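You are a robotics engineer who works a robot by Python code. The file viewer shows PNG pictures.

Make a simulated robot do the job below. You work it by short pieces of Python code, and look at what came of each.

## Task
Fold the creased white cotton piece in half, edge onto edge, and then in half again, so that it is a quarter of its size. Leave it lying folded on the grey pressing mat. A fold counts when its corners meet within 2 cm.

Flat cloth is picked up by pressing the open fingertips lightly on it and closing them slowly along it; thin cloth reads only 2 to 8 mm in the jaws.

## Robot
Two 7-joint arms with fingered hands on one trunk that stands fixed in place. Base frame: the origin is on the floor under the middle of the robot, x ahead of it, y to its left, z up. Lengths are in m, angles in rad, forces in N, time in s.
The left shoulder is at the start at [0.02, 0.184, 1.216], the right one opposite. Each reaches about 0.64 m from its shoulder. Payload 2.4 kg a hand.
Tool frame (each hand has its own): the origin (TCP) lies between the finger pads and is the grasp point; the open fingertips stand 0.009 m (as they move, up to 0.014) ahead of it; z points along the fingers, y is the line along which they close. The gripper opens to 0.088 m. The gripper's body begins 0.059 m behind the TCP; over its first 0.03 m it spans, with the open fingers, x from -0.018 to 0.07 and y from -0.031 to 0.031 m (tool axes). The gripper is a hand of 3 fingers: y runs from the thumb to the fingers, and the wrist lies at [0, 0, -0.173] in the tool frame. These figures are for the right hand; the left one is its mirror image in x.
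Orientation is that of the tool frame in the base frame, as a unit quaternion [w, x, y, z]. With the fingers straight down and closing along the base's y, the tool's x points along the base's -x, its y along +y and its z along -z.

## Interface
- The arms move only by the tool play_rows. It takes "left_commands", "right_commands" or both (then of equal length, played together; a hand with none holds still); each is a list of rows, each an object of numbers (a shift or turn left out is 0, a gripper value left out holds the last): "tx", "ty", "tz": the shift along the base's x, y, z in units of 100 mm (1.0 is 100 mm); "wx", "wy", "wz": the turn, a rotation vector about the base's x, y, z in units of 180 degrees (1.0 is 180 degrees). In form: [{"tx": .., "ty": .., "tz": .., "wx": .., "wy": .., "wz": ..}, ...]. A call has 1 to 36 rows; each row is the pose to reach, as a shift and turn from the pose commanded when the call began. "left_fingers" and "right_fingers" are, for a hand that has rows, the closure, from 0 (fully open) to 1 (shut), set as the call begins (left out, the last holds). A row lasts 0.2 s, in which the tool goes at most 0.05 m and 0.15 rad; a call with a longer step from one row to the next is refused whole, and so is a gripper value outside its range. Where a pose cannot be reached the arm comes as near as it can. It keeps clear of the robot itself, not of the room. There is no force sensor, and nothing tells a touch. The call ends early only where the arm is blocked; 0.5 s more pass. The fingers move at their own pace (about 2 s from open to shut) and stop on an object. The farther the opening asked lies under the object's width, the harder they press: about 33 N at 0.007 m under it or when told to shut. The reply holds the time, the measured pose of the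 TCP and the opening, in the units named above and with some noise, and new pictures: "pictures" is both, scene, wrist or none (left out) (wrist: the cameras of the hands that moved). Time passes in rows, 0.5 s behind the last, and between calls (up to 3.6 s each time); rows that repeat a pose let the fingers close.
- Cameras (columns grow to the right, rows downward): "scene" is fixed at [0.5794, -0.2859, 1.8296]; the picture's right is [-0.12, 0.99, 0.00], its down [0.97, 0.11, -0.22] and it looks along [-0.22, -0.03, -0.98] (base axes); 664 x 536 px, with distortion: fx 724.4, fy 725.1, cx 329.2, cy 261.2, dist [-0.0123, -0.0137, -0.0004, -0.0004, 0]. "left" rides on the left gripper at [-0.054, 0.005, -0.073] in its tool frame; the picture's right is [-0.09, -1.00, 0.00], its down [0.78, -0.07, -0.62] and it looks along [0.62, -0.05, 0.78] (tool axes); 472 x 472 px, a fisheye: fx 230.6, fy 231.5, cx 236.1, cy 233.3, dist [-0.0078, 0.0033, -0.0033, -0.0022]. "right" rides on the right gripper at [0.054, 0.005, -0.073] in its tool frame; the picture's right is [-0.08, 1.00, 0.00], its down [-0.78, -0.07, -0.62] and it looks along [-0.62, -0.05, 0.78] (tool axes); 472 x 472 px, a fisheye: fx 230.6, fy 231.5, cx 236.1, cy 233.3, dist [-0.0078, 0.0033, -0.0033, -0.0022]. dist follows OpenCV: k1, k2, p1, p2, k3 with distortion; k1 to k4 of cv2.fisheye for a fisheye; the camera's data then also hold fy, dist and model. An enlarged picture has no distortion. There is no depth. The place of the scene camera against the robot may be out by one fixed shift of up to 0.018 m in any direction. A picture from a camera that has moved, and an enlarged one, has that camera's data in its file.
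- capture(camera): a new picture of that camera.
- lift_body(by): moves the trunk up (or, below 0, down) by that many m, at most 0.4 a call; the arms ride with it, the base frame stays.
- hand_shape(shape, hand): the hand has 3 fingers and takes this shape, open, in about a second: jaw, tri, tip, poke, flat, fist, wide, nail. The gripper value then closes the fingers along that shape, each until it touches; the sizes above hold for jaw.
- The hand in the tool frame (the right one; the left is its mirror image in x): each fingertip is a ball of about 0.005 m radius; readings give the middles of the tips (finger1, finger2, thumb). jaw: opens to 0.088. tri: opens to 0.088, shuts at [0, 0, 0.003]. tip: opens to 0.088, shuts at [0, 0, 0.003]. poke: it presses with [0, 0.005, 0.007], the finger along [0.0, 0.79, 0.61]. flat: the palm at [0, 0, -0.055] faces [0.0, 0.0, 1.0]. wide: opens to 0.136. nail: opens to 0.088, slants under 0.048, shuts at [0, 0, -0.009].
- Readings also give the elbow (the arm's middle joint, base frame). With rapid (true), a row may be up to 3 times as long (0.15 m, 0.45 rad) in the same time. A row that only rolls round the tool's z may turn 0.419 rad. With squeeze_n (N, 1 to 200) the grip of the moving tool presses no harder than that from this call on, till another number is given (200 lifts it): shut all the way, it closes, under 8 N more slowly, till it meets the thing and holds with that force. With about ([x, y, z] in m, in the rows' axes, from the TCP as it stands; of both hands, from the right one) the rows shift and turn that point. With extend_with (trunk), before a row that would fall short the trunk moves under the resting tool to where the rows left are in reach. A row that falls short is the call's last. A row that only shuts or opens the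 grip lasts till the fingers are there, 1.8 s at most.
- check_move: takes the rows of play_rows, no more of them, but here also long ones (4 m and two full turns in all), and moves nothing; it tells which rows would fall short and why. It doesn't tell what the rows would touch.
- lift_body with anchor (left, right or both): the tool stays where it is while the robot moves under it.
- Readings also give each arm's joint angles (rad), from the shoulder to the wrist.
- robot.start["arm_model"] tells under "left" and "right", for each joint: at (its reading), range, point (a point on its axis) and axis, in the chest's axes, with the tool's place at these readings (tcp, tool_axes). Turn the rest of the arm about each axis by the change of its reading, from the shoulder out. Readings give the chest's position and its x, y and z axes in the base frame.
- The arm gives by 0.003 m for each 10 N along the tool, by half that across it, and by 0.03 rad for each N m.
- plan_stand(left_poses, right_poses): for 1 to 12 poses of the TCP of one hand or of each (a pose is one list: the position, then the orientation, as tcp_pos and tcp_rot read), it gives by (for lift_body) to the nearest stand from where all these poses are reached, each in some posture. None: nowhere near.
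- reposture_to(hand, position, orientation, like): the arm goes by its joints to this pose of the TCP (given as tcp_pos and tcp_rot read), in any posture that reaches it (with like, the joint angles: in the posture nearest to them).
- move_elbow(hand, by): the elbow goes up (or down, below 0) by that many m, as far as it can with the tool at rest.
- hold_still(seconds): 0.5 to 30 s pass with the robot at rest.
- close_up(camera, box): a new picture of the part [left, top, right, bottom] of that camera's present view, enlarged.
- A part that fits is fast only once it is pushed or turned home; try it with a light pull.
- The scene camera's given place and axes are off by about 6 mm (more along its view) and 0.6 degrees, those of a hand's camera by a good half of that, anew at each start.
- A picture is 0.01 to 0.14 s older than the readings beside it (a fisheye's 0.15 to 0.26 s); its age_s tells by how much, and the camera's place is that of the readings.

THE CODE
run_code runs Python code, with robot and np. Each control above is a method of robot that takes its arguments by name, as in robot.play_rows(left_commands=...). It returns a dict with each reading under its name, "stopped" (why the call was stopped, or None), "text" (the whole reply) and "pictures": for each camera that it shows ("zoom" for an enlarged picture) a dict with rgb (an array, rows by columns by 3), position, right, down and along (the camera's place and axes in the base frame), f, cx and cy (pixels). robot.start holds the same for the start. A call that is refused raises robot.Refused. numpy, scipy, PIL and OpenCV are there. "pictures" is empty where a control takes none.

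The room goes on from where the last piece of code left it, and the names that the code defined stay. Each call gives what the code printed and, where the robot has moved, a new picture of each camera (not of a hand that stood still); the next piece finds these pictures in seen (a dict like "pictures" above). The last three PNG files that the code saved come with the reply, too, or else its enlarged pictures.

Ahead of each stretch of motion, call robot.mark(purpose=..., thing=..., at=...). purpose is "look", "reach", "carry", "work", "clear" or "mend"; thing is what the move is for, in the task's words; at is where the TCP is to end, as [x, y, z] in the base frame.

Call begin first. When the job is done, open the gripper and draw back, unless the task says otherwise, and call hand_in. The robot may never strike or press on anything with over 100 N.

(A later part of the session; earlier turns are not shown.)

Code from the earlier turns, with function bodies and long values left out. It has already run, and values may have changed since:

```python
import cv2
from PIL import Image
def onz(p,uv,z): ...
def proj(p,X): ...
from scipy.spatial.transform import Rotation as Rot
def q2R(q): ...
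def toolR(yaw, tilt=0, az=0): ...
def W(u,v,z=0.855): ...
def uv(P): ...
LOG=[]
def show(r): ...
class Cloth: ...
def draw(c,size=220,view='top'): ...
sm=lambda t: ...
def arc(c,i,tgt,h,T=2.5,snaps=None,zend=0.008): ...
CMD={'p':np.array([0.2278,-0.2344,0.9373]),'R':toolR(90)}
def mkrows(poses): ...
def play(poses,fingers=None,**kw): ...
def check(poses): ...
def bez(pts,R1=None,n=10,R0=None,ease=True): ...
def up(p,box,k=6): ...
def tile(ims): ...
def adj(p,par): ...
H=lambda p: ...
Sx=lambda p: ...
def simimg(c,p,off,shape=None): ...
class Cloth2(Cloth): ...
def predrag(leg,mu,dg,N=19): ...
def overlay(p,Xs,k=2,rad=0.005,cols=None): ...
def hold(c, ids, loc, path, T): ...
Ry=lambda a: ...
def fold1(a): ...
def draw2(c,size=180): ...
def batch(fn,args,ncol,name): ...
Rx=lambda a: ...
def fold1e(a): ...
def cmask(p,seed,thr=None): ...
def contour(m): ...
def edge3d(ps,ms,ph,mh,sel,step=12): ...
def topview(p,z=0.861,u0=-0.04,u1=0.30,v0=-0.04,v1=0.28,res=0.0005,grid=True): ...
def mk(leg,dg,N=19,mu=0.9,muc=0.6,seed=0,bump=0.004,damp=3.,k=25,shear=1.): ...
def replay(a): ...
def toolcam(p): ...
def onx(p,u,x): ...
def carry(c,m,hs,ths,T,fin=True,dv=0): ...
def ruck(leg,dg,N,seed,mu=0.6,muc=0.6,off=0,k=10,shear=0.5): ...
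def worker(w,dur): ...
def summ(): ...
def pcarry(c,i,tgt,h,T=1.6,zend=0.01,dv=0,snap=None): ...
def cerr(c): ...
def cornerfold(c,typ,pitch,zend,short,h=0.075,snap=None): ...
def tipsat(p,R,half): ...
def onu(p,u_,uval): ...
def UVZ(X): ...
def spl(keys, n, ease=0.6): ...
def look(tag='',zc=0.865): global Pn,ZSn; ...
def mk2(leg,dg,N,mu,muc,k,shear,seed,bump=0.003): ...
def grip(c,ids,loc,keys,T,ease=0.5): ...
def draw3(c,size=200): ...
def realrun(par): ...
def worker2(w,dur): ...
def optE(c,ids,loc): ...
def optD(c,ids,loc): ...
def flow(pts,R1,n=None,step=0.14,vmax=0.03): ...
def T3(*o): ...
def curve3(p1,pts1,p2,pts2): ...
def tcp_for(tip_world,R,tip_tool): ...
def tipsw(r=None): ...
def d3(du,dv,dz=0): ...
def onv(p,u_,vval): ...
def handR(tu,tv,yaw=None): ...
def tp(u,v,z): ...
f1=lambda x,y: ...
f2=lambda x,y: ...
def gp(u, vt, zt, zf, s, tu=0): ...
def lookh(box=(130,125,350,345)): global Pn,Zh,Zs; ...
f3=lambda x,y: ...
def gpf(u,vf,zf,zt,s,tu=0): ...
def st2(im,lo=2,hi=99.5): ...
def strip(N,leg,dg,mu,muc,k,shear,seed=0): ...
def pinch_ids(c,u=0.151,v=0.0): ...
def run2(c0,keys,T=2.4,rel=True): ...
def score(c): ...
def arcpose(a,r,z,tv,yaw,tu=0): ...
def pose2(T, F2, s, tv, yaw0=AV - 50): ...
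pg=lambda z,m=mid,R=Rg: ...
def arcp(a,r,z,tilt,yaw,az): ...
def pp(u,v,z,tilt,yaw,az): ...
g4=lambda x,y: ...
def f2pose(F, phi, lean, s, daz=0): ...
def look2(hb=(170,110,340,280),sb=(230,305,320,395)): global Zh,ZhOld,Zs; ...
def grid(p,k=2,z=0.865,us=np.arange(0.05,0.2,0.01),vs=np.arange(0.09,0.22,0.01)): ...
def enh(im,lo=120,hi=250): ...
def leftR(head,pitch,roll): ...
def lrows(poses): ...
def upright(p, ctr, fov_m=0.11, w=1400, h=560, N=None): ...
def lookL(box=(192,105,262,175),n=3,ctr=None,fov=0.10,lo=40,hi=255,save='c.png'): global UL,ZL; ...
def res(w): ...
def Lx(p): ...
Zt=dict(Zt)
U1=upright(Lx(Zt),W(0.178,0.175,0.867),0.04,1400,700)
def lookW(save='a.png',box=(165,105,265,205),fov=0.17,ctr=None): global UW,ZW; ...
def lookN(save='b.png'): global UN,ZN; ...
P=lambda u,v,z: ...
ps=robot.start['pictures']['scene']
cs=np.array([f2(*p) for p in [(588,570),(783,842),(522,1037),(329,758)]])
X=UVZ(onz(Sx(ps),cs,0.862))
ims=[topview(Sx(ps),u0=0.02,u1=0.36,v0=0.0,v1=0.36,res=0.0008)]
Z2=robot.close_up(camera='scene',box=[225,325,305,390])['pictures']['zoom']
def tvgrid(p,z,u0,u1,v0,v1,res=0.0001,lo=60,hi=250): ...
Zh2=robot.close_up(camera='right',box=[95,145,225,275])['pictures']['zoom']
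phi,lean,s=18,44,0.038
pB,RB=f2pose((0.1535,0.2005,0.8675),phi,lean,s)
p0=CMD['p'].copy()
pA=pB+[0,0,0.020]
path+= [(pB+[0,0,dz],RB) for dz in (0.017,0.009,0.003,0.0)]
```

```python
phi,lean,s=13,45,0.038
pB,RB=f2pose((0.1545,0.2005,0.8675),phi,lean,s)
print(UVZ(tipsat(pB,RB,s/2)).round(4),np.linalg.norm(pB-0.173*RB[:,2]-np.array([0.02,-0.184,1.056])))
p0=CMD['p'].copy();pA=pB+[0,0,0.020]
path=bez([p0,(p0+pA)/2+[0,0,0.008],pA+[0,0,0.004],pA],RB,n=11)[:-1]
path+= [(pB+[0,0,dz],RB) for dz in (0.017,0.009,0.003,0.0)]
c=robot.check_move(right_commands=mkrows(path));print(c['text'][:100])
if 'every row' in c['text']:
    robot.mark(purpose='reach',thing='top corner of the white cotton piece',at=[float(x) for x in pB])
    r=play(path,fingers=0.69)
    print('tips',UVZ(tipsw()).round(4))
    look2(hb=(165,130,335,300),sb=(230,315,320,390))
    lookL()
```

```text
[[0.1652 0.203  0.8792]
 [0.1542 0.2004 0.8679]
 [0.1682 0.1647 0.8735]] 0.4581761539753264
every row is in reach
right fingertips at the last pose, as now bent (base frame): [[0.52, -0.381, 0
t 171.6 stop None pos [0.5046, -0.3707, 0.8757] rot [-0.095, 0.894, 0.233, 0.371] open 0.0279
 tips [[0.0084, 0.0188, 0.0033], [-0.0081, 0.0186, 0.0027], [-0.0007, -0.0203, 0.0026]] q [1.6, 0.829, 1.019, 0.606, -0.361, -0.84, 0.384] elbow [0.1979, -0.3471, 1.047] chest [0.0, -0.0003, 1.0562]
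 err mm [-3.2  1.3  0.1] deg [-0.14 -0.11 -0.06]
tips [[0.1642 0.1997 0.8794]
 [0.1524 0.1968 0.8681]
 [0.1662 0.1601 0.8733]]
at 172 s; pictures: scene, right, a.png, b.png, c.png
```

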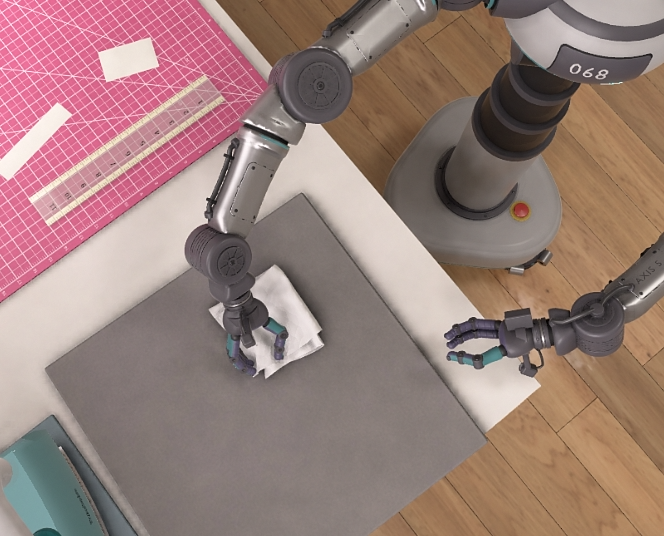

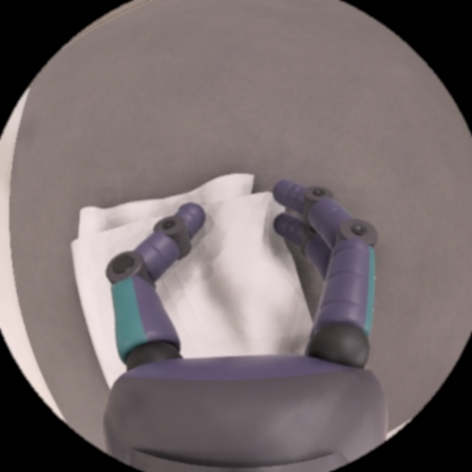

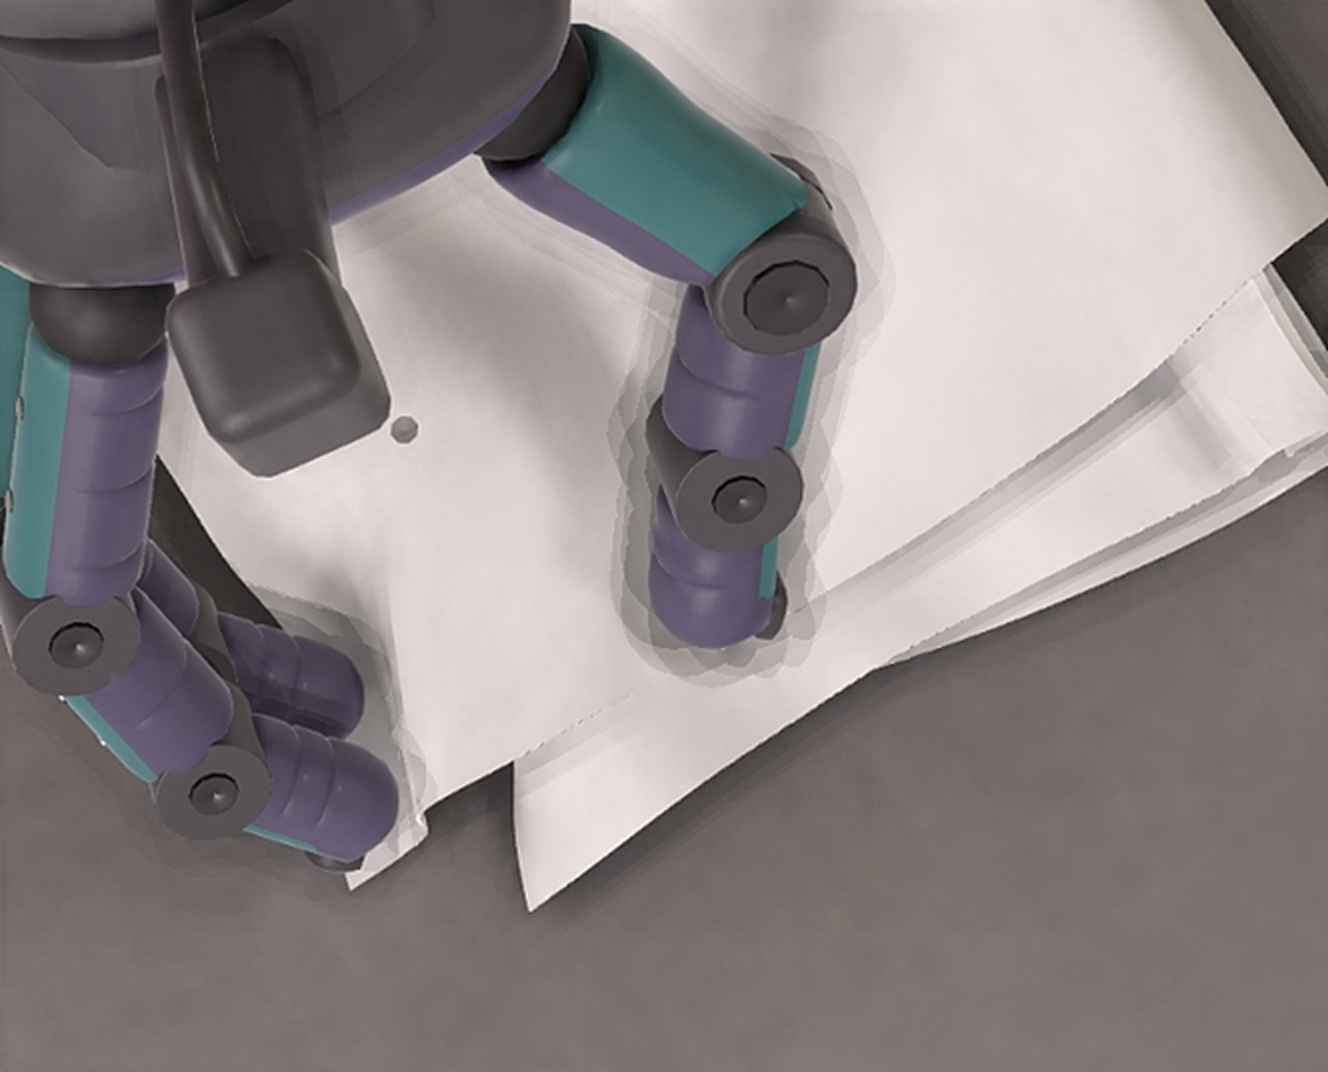

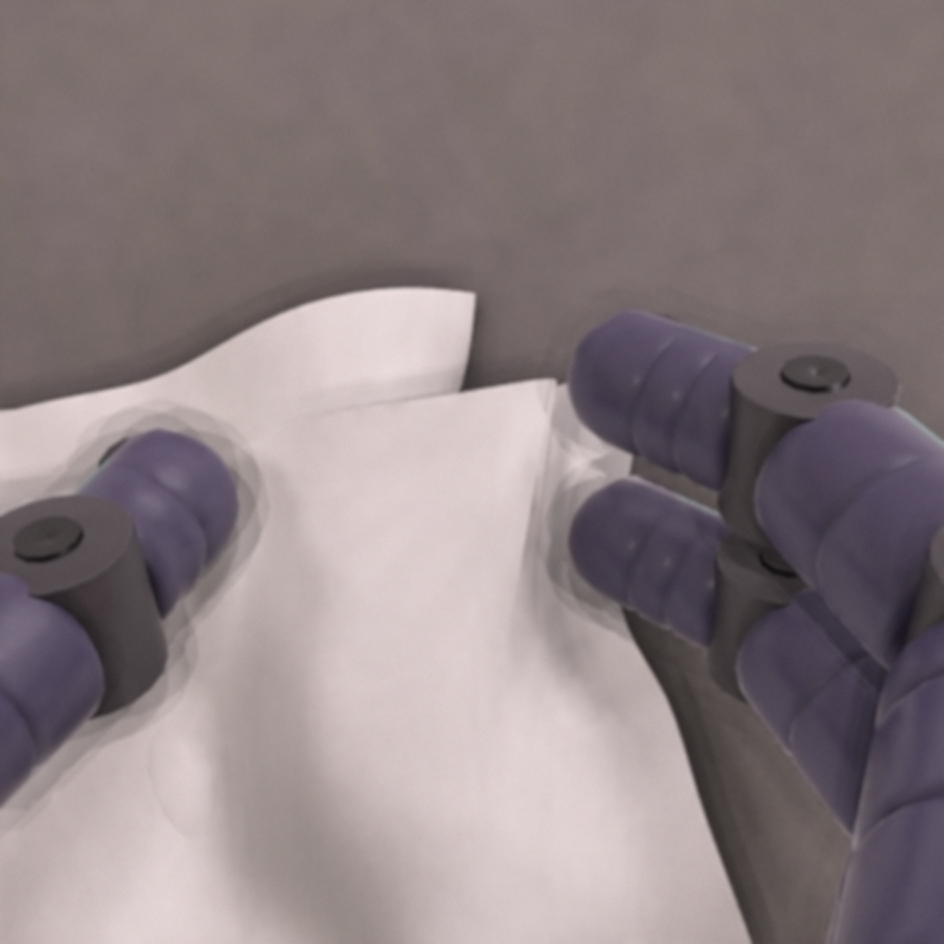

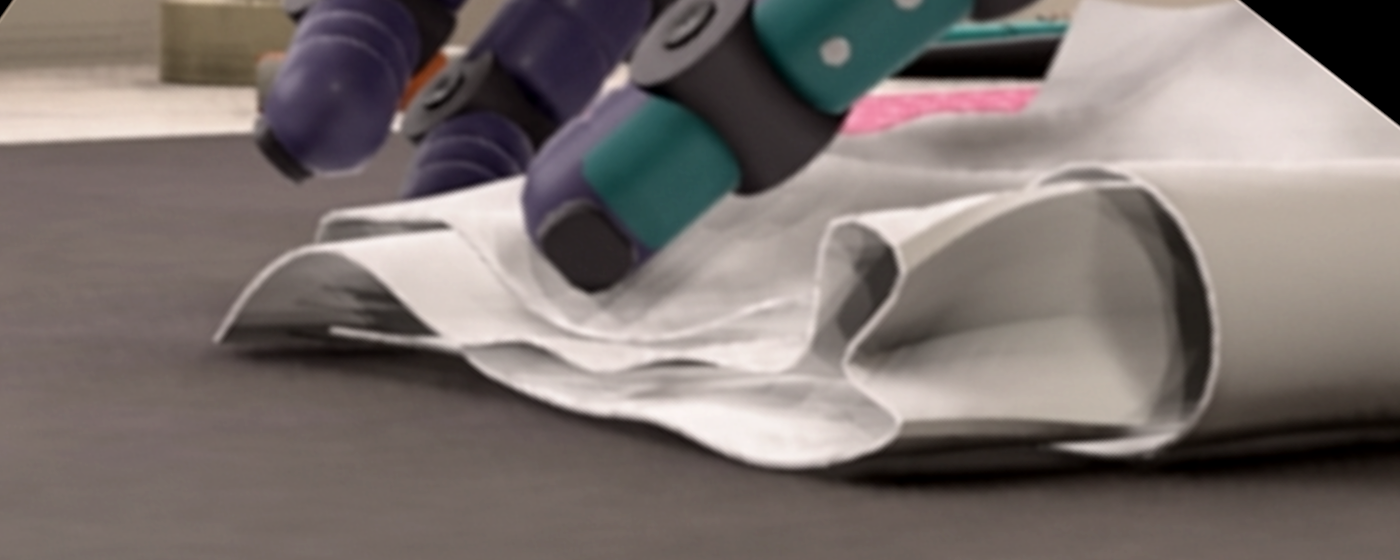

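```python
pC,RC=f2pose((0.159,0.1835,0.8725),13,45,0.011,daz=16)
print(UVZ(tipsat(pC,RC,0.0055)).round(4),UVZ(pC).round(4),UVZ(CMD['p']).round(4))
p0=CMD['p'].copy();R0=CMD['R'];w=Rot.from_matrix(RC@R0.T).as_rotvec()
path=[]
for f_,fz,hs in [(0.25,0.2,0.016),(0.5,0.45,0.012),(0.75,0.7,0.009),(0.9,0.9,0.007),(1,1,0.0055),(1,1,0.0055)]:
    p_=p0+(pC-p0)*[f_,f_,fz];R_=Rot.from_rotvec(w*min(1,f_*1.6)).as_matrix()@R0;path.append((p_,R_))
    print(UVZ(tipsat(p_,R_,hs)).round(4).tolist())
```

```text
[[0.1703 0.1847 0.8837]
 [0.1587 0.1833 0.8729]
 [0.1678 0.1737 0.8761]] [[0.1643 0.1779 0.8793]] [[0.1619 0.1827 0.8756]]
[[0.166, 0.1987, 0.8811], [0.1547, 0.1966, 0.8699], [0.1685, 0.1668, 0.873]]
[[0.1673, 0.1934, 0.8825], [0.1558, 0.1917, 0.8716], [0.1684, 0.1698, 0.8733]]
[[0.1687, 0.1892, 0.8833], [0.1571, 0.1878, 0.8724], [0.1682, 0.1717, 0.8744]]
[[0.1697, 0.1866, 0.8837], [0.158, 0.1852, 0.8728], [0.168, 0.1728, 0.8755]]
[[0.1703, 0.1847, 0.8837], [0.1587, 0.1833, 0.8729], [0.1678, 0.1737, 0.8761]]
[[0.1703, 0.1847, 0.8837], [0.1587, 0.1833, 0.8729], [0.1678, 0.1737, 0.8761]]
at 172 s; pictures: none, as the robot has not moved
```

```python
pC=pC+[0,0,-0.001]
path=[(p0+(pC-p0)*[f_,f_,fz],Rot.from_rotvec(w*min(1,f_*1.6)).as_matrix()@R0) for f_,fz in [(0.25,0.25),(0.5,0.5),(0.75,0.75),(0.9,0.9),(1,1),(1,1)]]
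robot.mark(purpose='work',thing='top corner of the white cotton piece',at=[float(x) for x in pC])
r=play(path,fingers=1.0)
print('tips',UVZ(tipsw()).round(4))
look2(hb=(165,130,335,300),sb=(230,315,320,390))
lookL()
```

```text
t 173.3 stop None pos [0.5036, -0.368, 0.878] rot [0.01, 0.894, 0.233, 0.382] open 0.0
 tips [[0.008, 0.0009, 0.0054], [-0.0073, 0.0064, 0.0058], [0.0002, -0.0032, 0.0041]] q [1.848, 0.911, 0.731, 1.049, -0.604, -0.424, 0.658] elbow [0.1772, -0.3631, 1.0833] chest [0.0001, -0.0003, 1.0562]
 err mm [-2.8 -1.2 -0.3] deg [-0.09  0.04 -0.02]
tips [[0.1703 0.1803 0.8798]
 [0.1578 0.1842 0.8702]
 [0.165  0.1753 0.8746]]
at 174 s; pictures: scene, right, a.png, b.png, c.png
```

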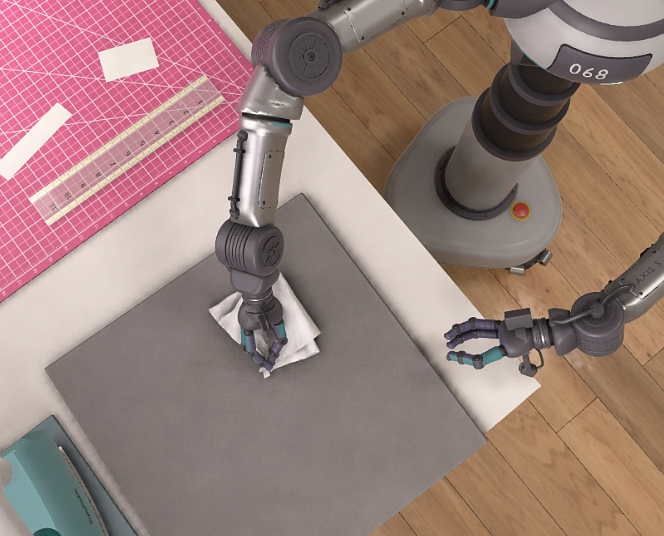

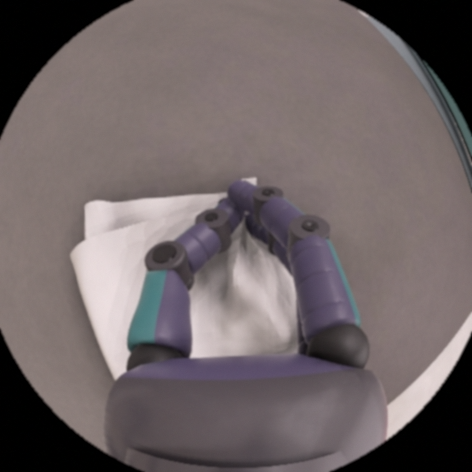

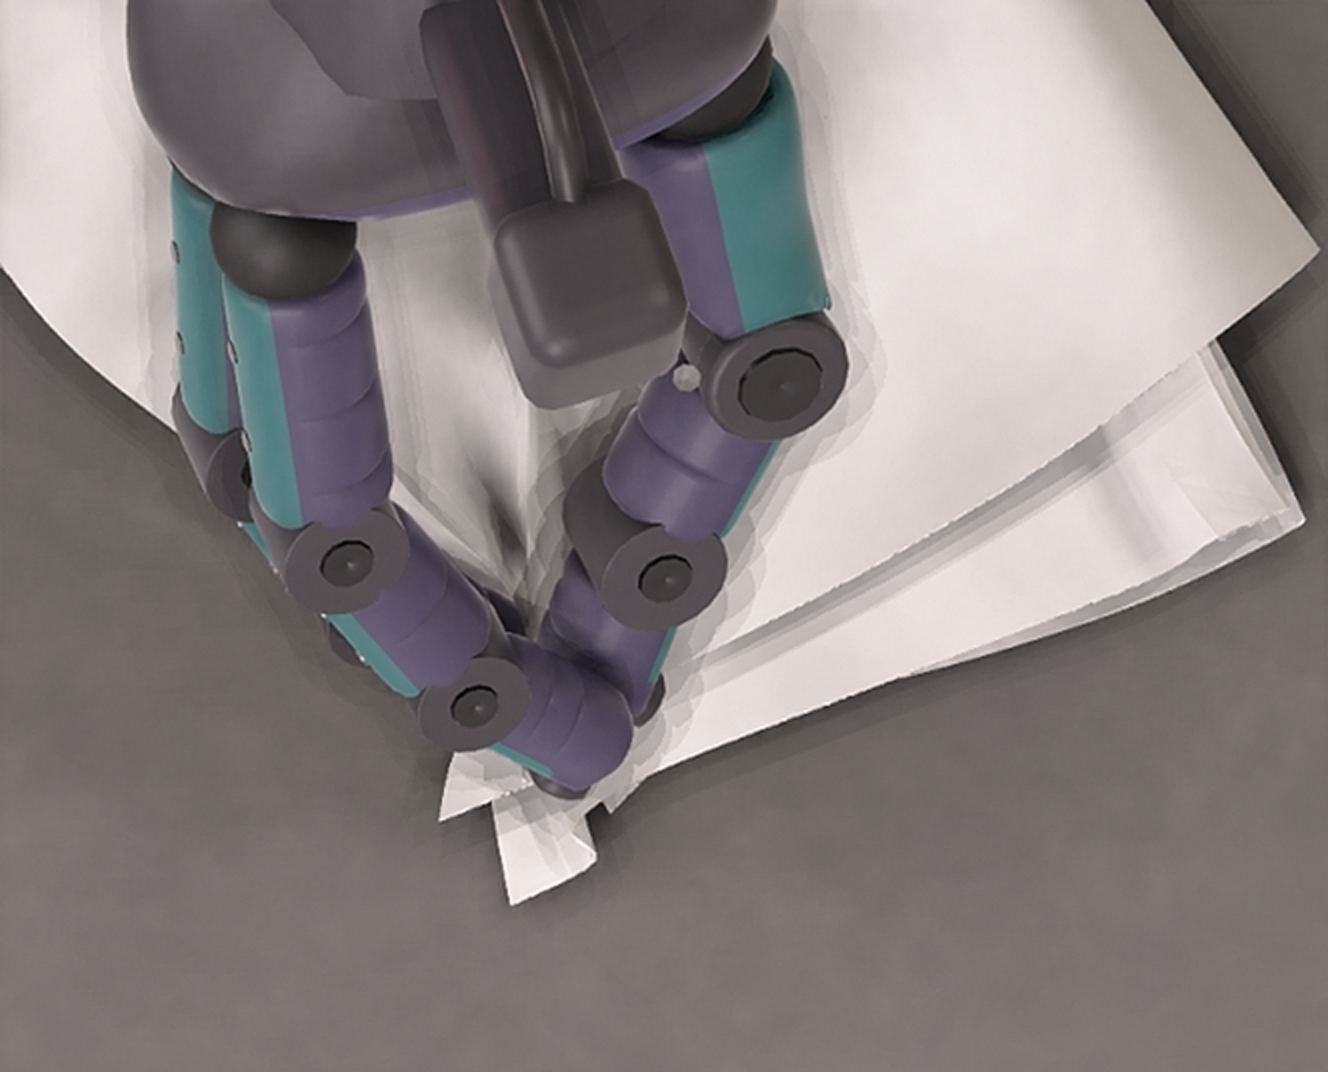

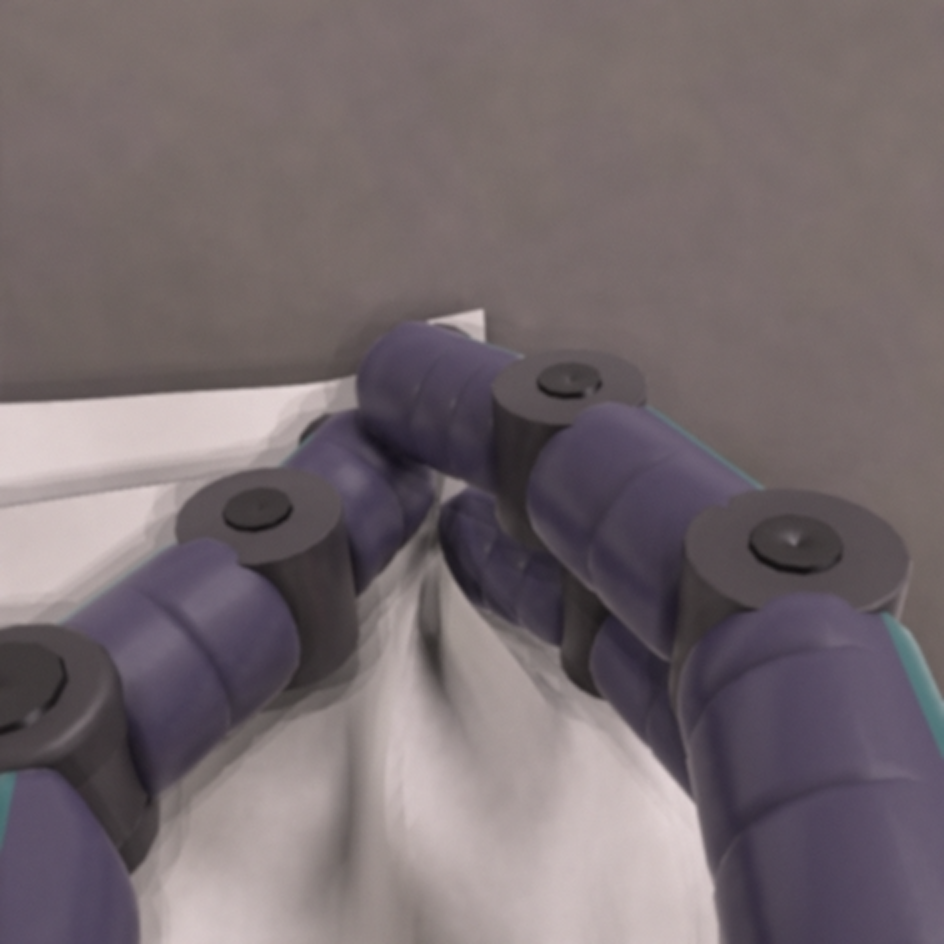

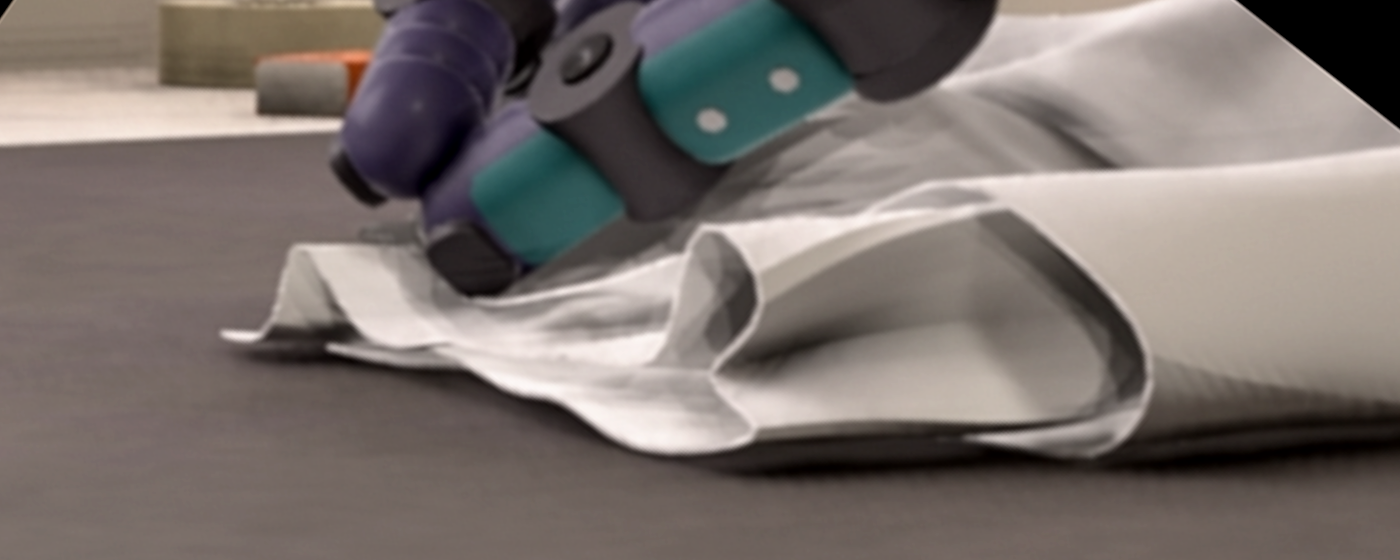

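```python
def lookC(save='a.png',ctr=(0.178,0.18,0.866),fov=0.04,n=4,box=(222,113,260,151)):
    global Zt,U1
    ims=[]
    for i in range(n):
        Zt=robot.close_up(camera='left',box=list(box))['pictures']['zoom'];ims.append(Zt['rgb'].astype(float))
    Zt=dict(Zt);Zt['rgb']=np.mean(ims,0).astype(np.uint8)
    U1=upright(Lx(Zt),W(*ctr),fov,1400,800)
    im=U1['rgb'].astype(float);im=im+1.0*(im-cv2.GaussianBlur(im,(0,0),14))
    Image.fromarray(enh(np.clip(im,0,255),50,270)).save(save)
lookC()
Z2=robot.close_up(camera='scene',box=[225,325,305,390])['pictures']['zoom']
Image.fromarray(tvgrid(Sx(Z2),0.865,0.105,0.205,0.14,0.225)).save('b.png')
Z3=robot.close_up(camera='scene',box=[195,255,335,385])['pictures']['zoom']
Image.fromarray(tvgrid(Sx(Z3),0.868,0.045,0.205,0.085,0.225,res=0.00015)).save('c.png')
for n_,X in dict(C=(0.181,0.186,0.8634),D3=(0.178,0.177,0.864),D4=(0.174,0.19,0.864)).items():
    print(n_,proj(U1,W(*X)).round(0))
```

```text
C [[495. 477.]]
D3 [[761. 480.]]
D4 [[616. 427.]]
at 174 s; pictures: a.png, b.png, c.png
```

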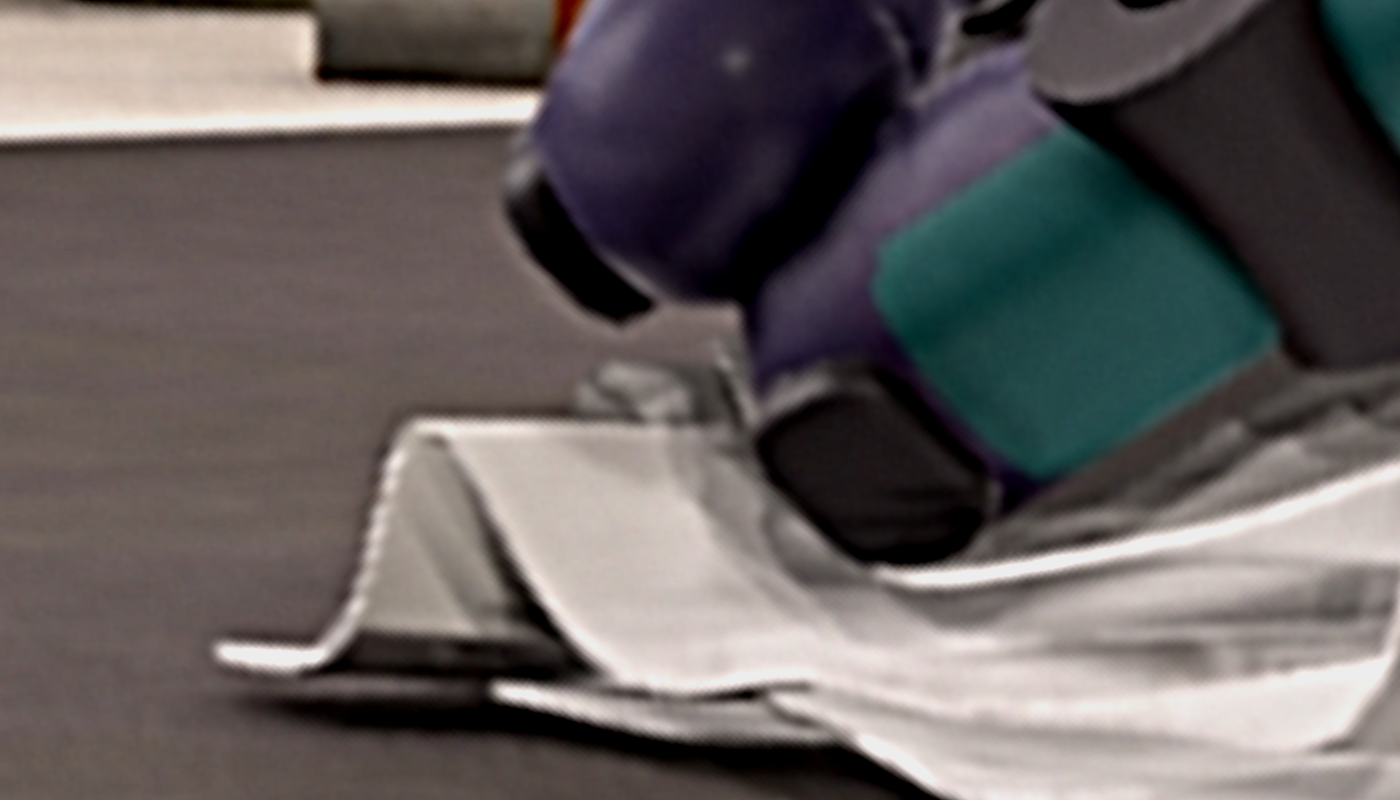

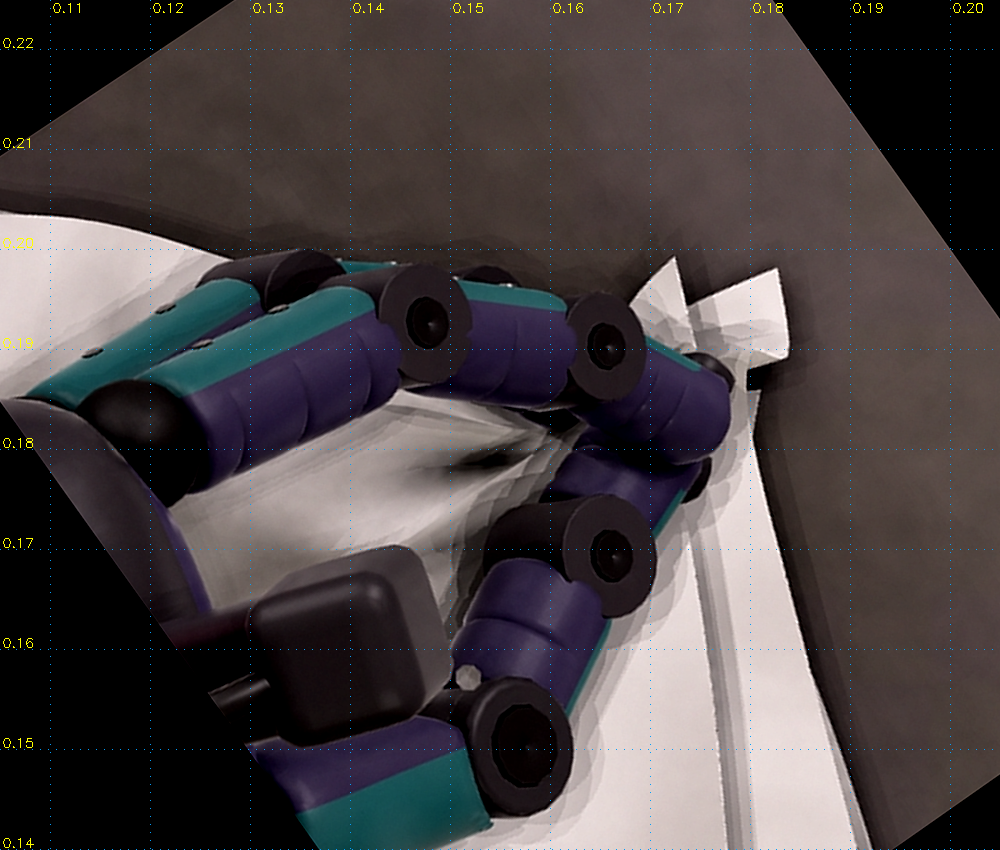

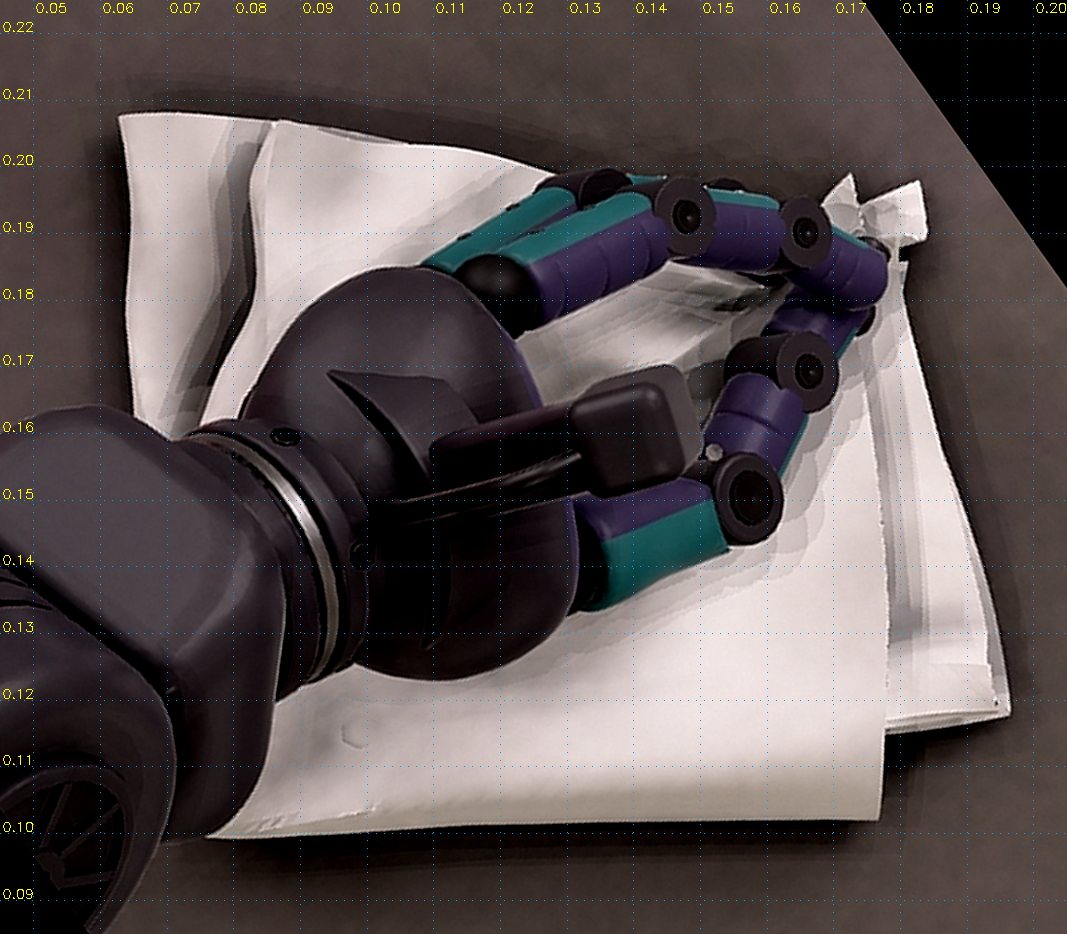

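```python
pG2=CMD['p'].copy()
path=bez([pG2,pG2+d3(0,-0.001,0.008),pG2+d3(-0.001,-0.006,0.010)],n=5)
robot.mark(purpose='work',thing='top corner of the white cotton piece',at=[float(x) for x in path[-1][0]])
r=play(path)
print('tips',UVZ(tipsw()).round(4))
lookC()
Z3=robot.close_up(camera='scene',box=[195,255,335,385])['pictures']['zoom']
Image.fromarray(tvgrid(Sx(Z3),0.868,0.045,0.205,0.085,0.225,res=0.00015)).save('b.png')
lookL()
```

```text
t 175.1 stop None pos [0.5003, -0.3627, 0.8886] rot [0.01, 0.895, 0.232, 0.381] open 0.0
 tips [[0.0079, -0.0048, 0.0021], [-0.0082, 0.006, 0.0052], [0.0003, -0.0019, 0.004]] q [1.929, 0.922, 0.665, 1.119, -0.634, -0.408, 0.714] elbow [0.1725, -0.3656, 1.0886] chest [0.0001, -0.0003, 1.0562]
 err mm [-1.3  0.3  0.3] deg [-0.07  0.18 -0.15]
tips [[0.171  0.1677 0.8915]
 [0.158  0.1774 0.8805]
 [0.1658 0.1704 0.8856]]
at 175 s; pictures: scene, right, a.png, b.png, c.png
```

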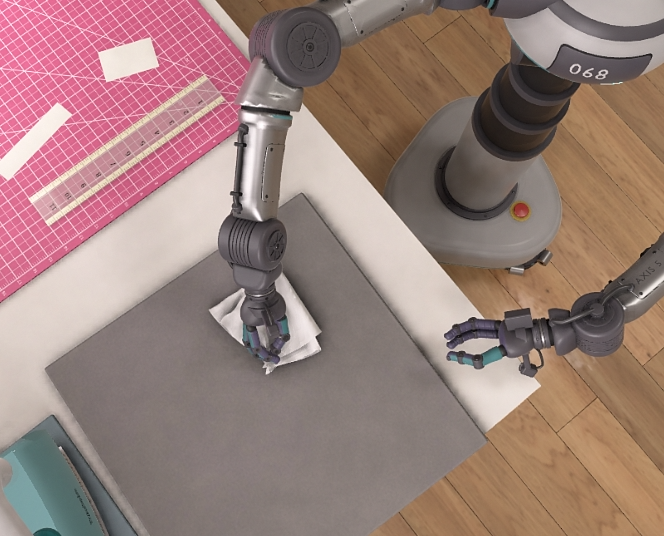

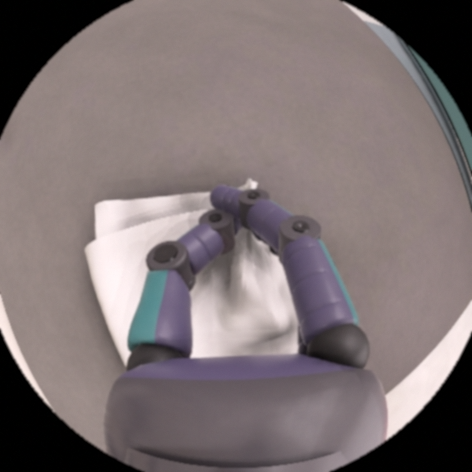

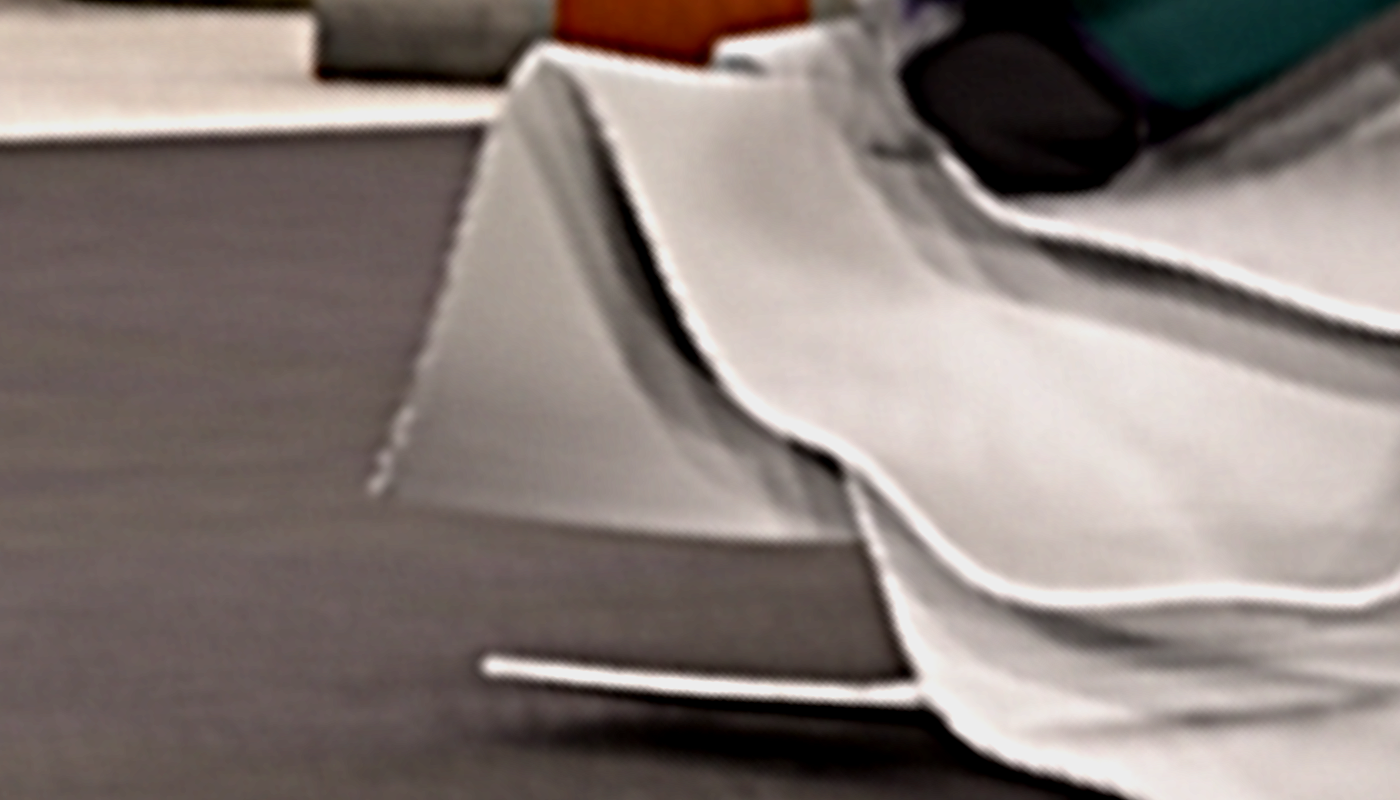

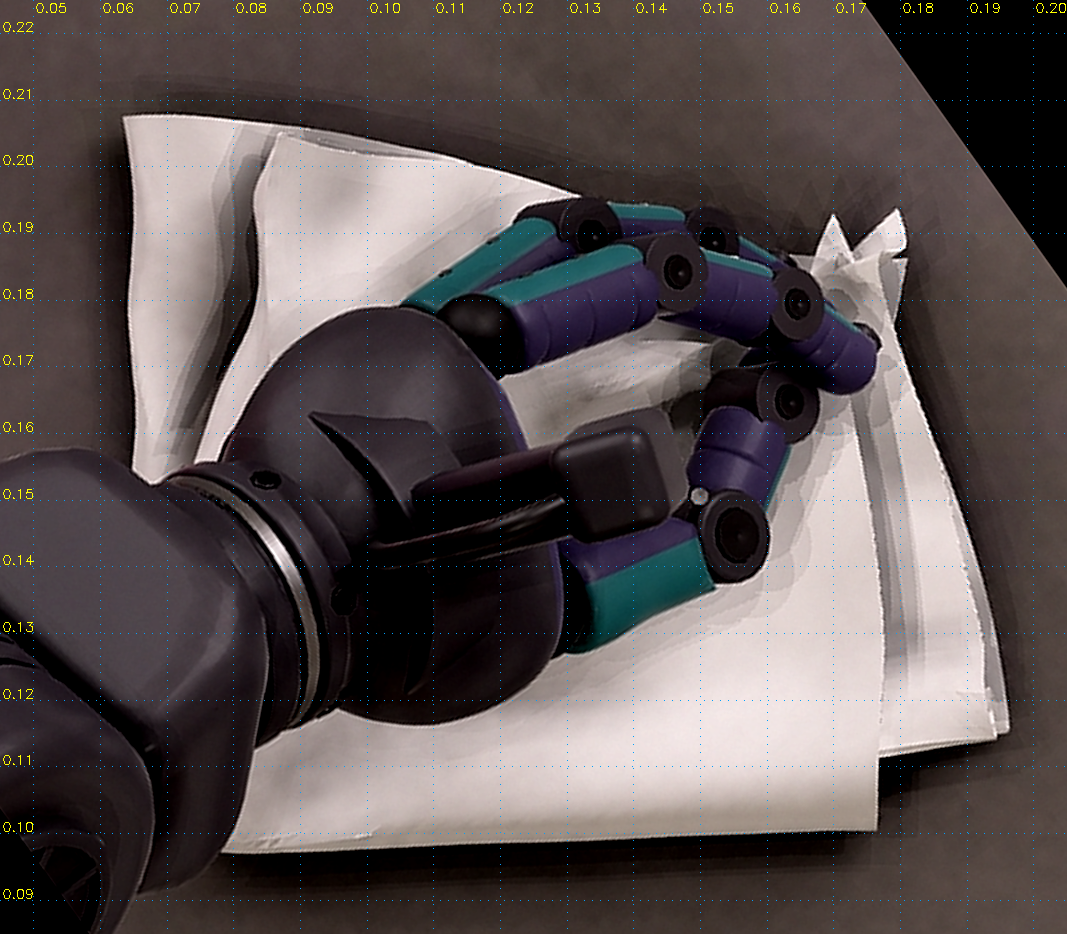

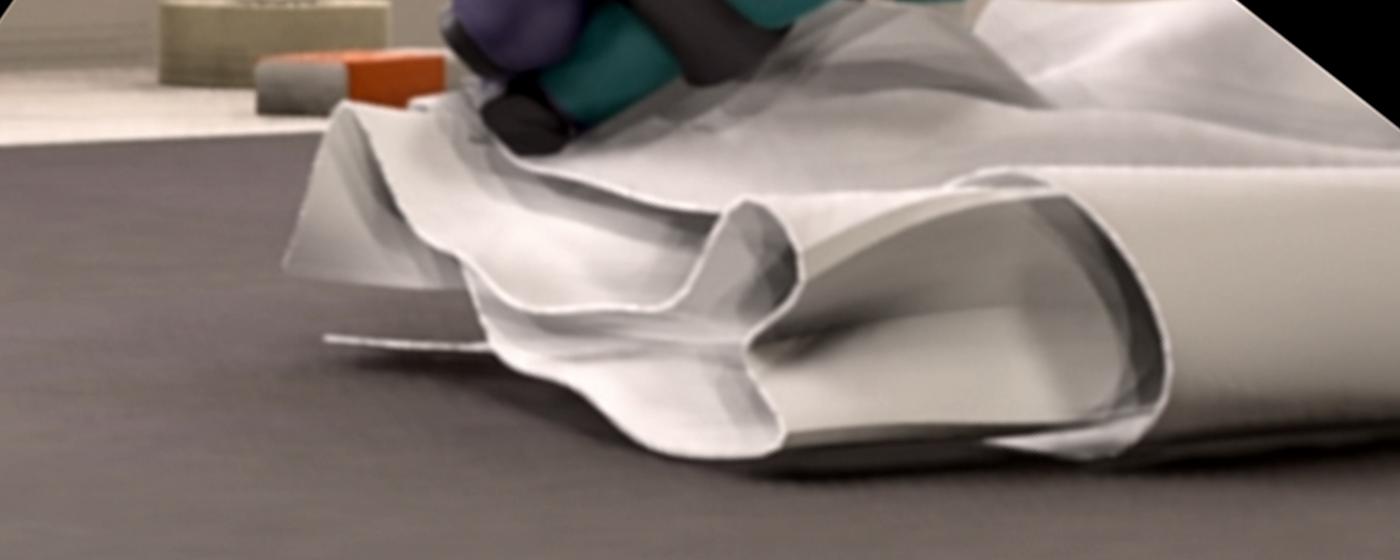

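```python
p0=CMD['p'].copy();R0=CMD['R']
pE=p0+d3(-0.002,-0.002,-0.004)
robot.mark(purpose='carry',thing='corners of the white cotton piece',at=[float(x) for x in pE])
r=play(bez([p0,pE],n=3))
path=[(pE+[0,0,dz],R0) for dz in (0.0,0.001,0.004,0.010,0.017,0.023)]
robot.mark(purpose='clear',thing='corners of the white cotton piece',at=[float(x) for x in path[-1][0]])
r=play(path,fingers=0.55)
print('tips',UVZ(tipsw()).round(4))
lookC()
Z3=robot.close_up(camera='scene',box=[195,255,335,385])['pictures']['zoom']
Image.fromarray(tvgrid(Sx(Z3),0.868,0.045,0.205,0.085,0.225,res=0.00015)).save('b.png')
lookL()
```

```text
t 176.1 stop None pos [0.4971, -0.3654, 0.8848] rot [0.009, 0.894, 0.233, 0.382] open 0.0
 tips [[0.0079, -0.0048, 0.0021], [-0.0082, 0.006, 0.0052], [0.0003, -0.0019, 0.004]] q [1.925, 0.932, 0.661, 1.134, -0.635, -0.394, 0.71] elbow [0.1712, -0.3671, 1.0902] chest [0.0001, -0.0004, 1.0562]
 err mm [-1.7 -2.5  0.5] deg [0.02 0.07 0.02]
t 178.3 stop None pos [0.4963, -0.3638, 0.9067] rot [0.009, 0.894, 0.233, 0.382] open 0.0397
 tips [[0.0088, 0.0252, 0.0041], [-0.0083, 0.0254, 0.0036], [-0.0003, -0.0254, 0.002]] q [2.019, 0.927, 0.611, 1.157, -0.653, -0.433, 0.754] elbow [0.1715, -0.3687, 1.1023] chest [0.0001, -0.0003, 1.0562]
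 err mm [-2.5 -0.9 -0.6] deg [0.02 0.07 0.02]
tips [[0.1603 0.1946 0.9147]
 [0.1475 0.1931 0.9034]
 [0.1673 0.1458 0.9001]]
at 178 s; pictures: scene, right, a.png, b.png, c.png
```

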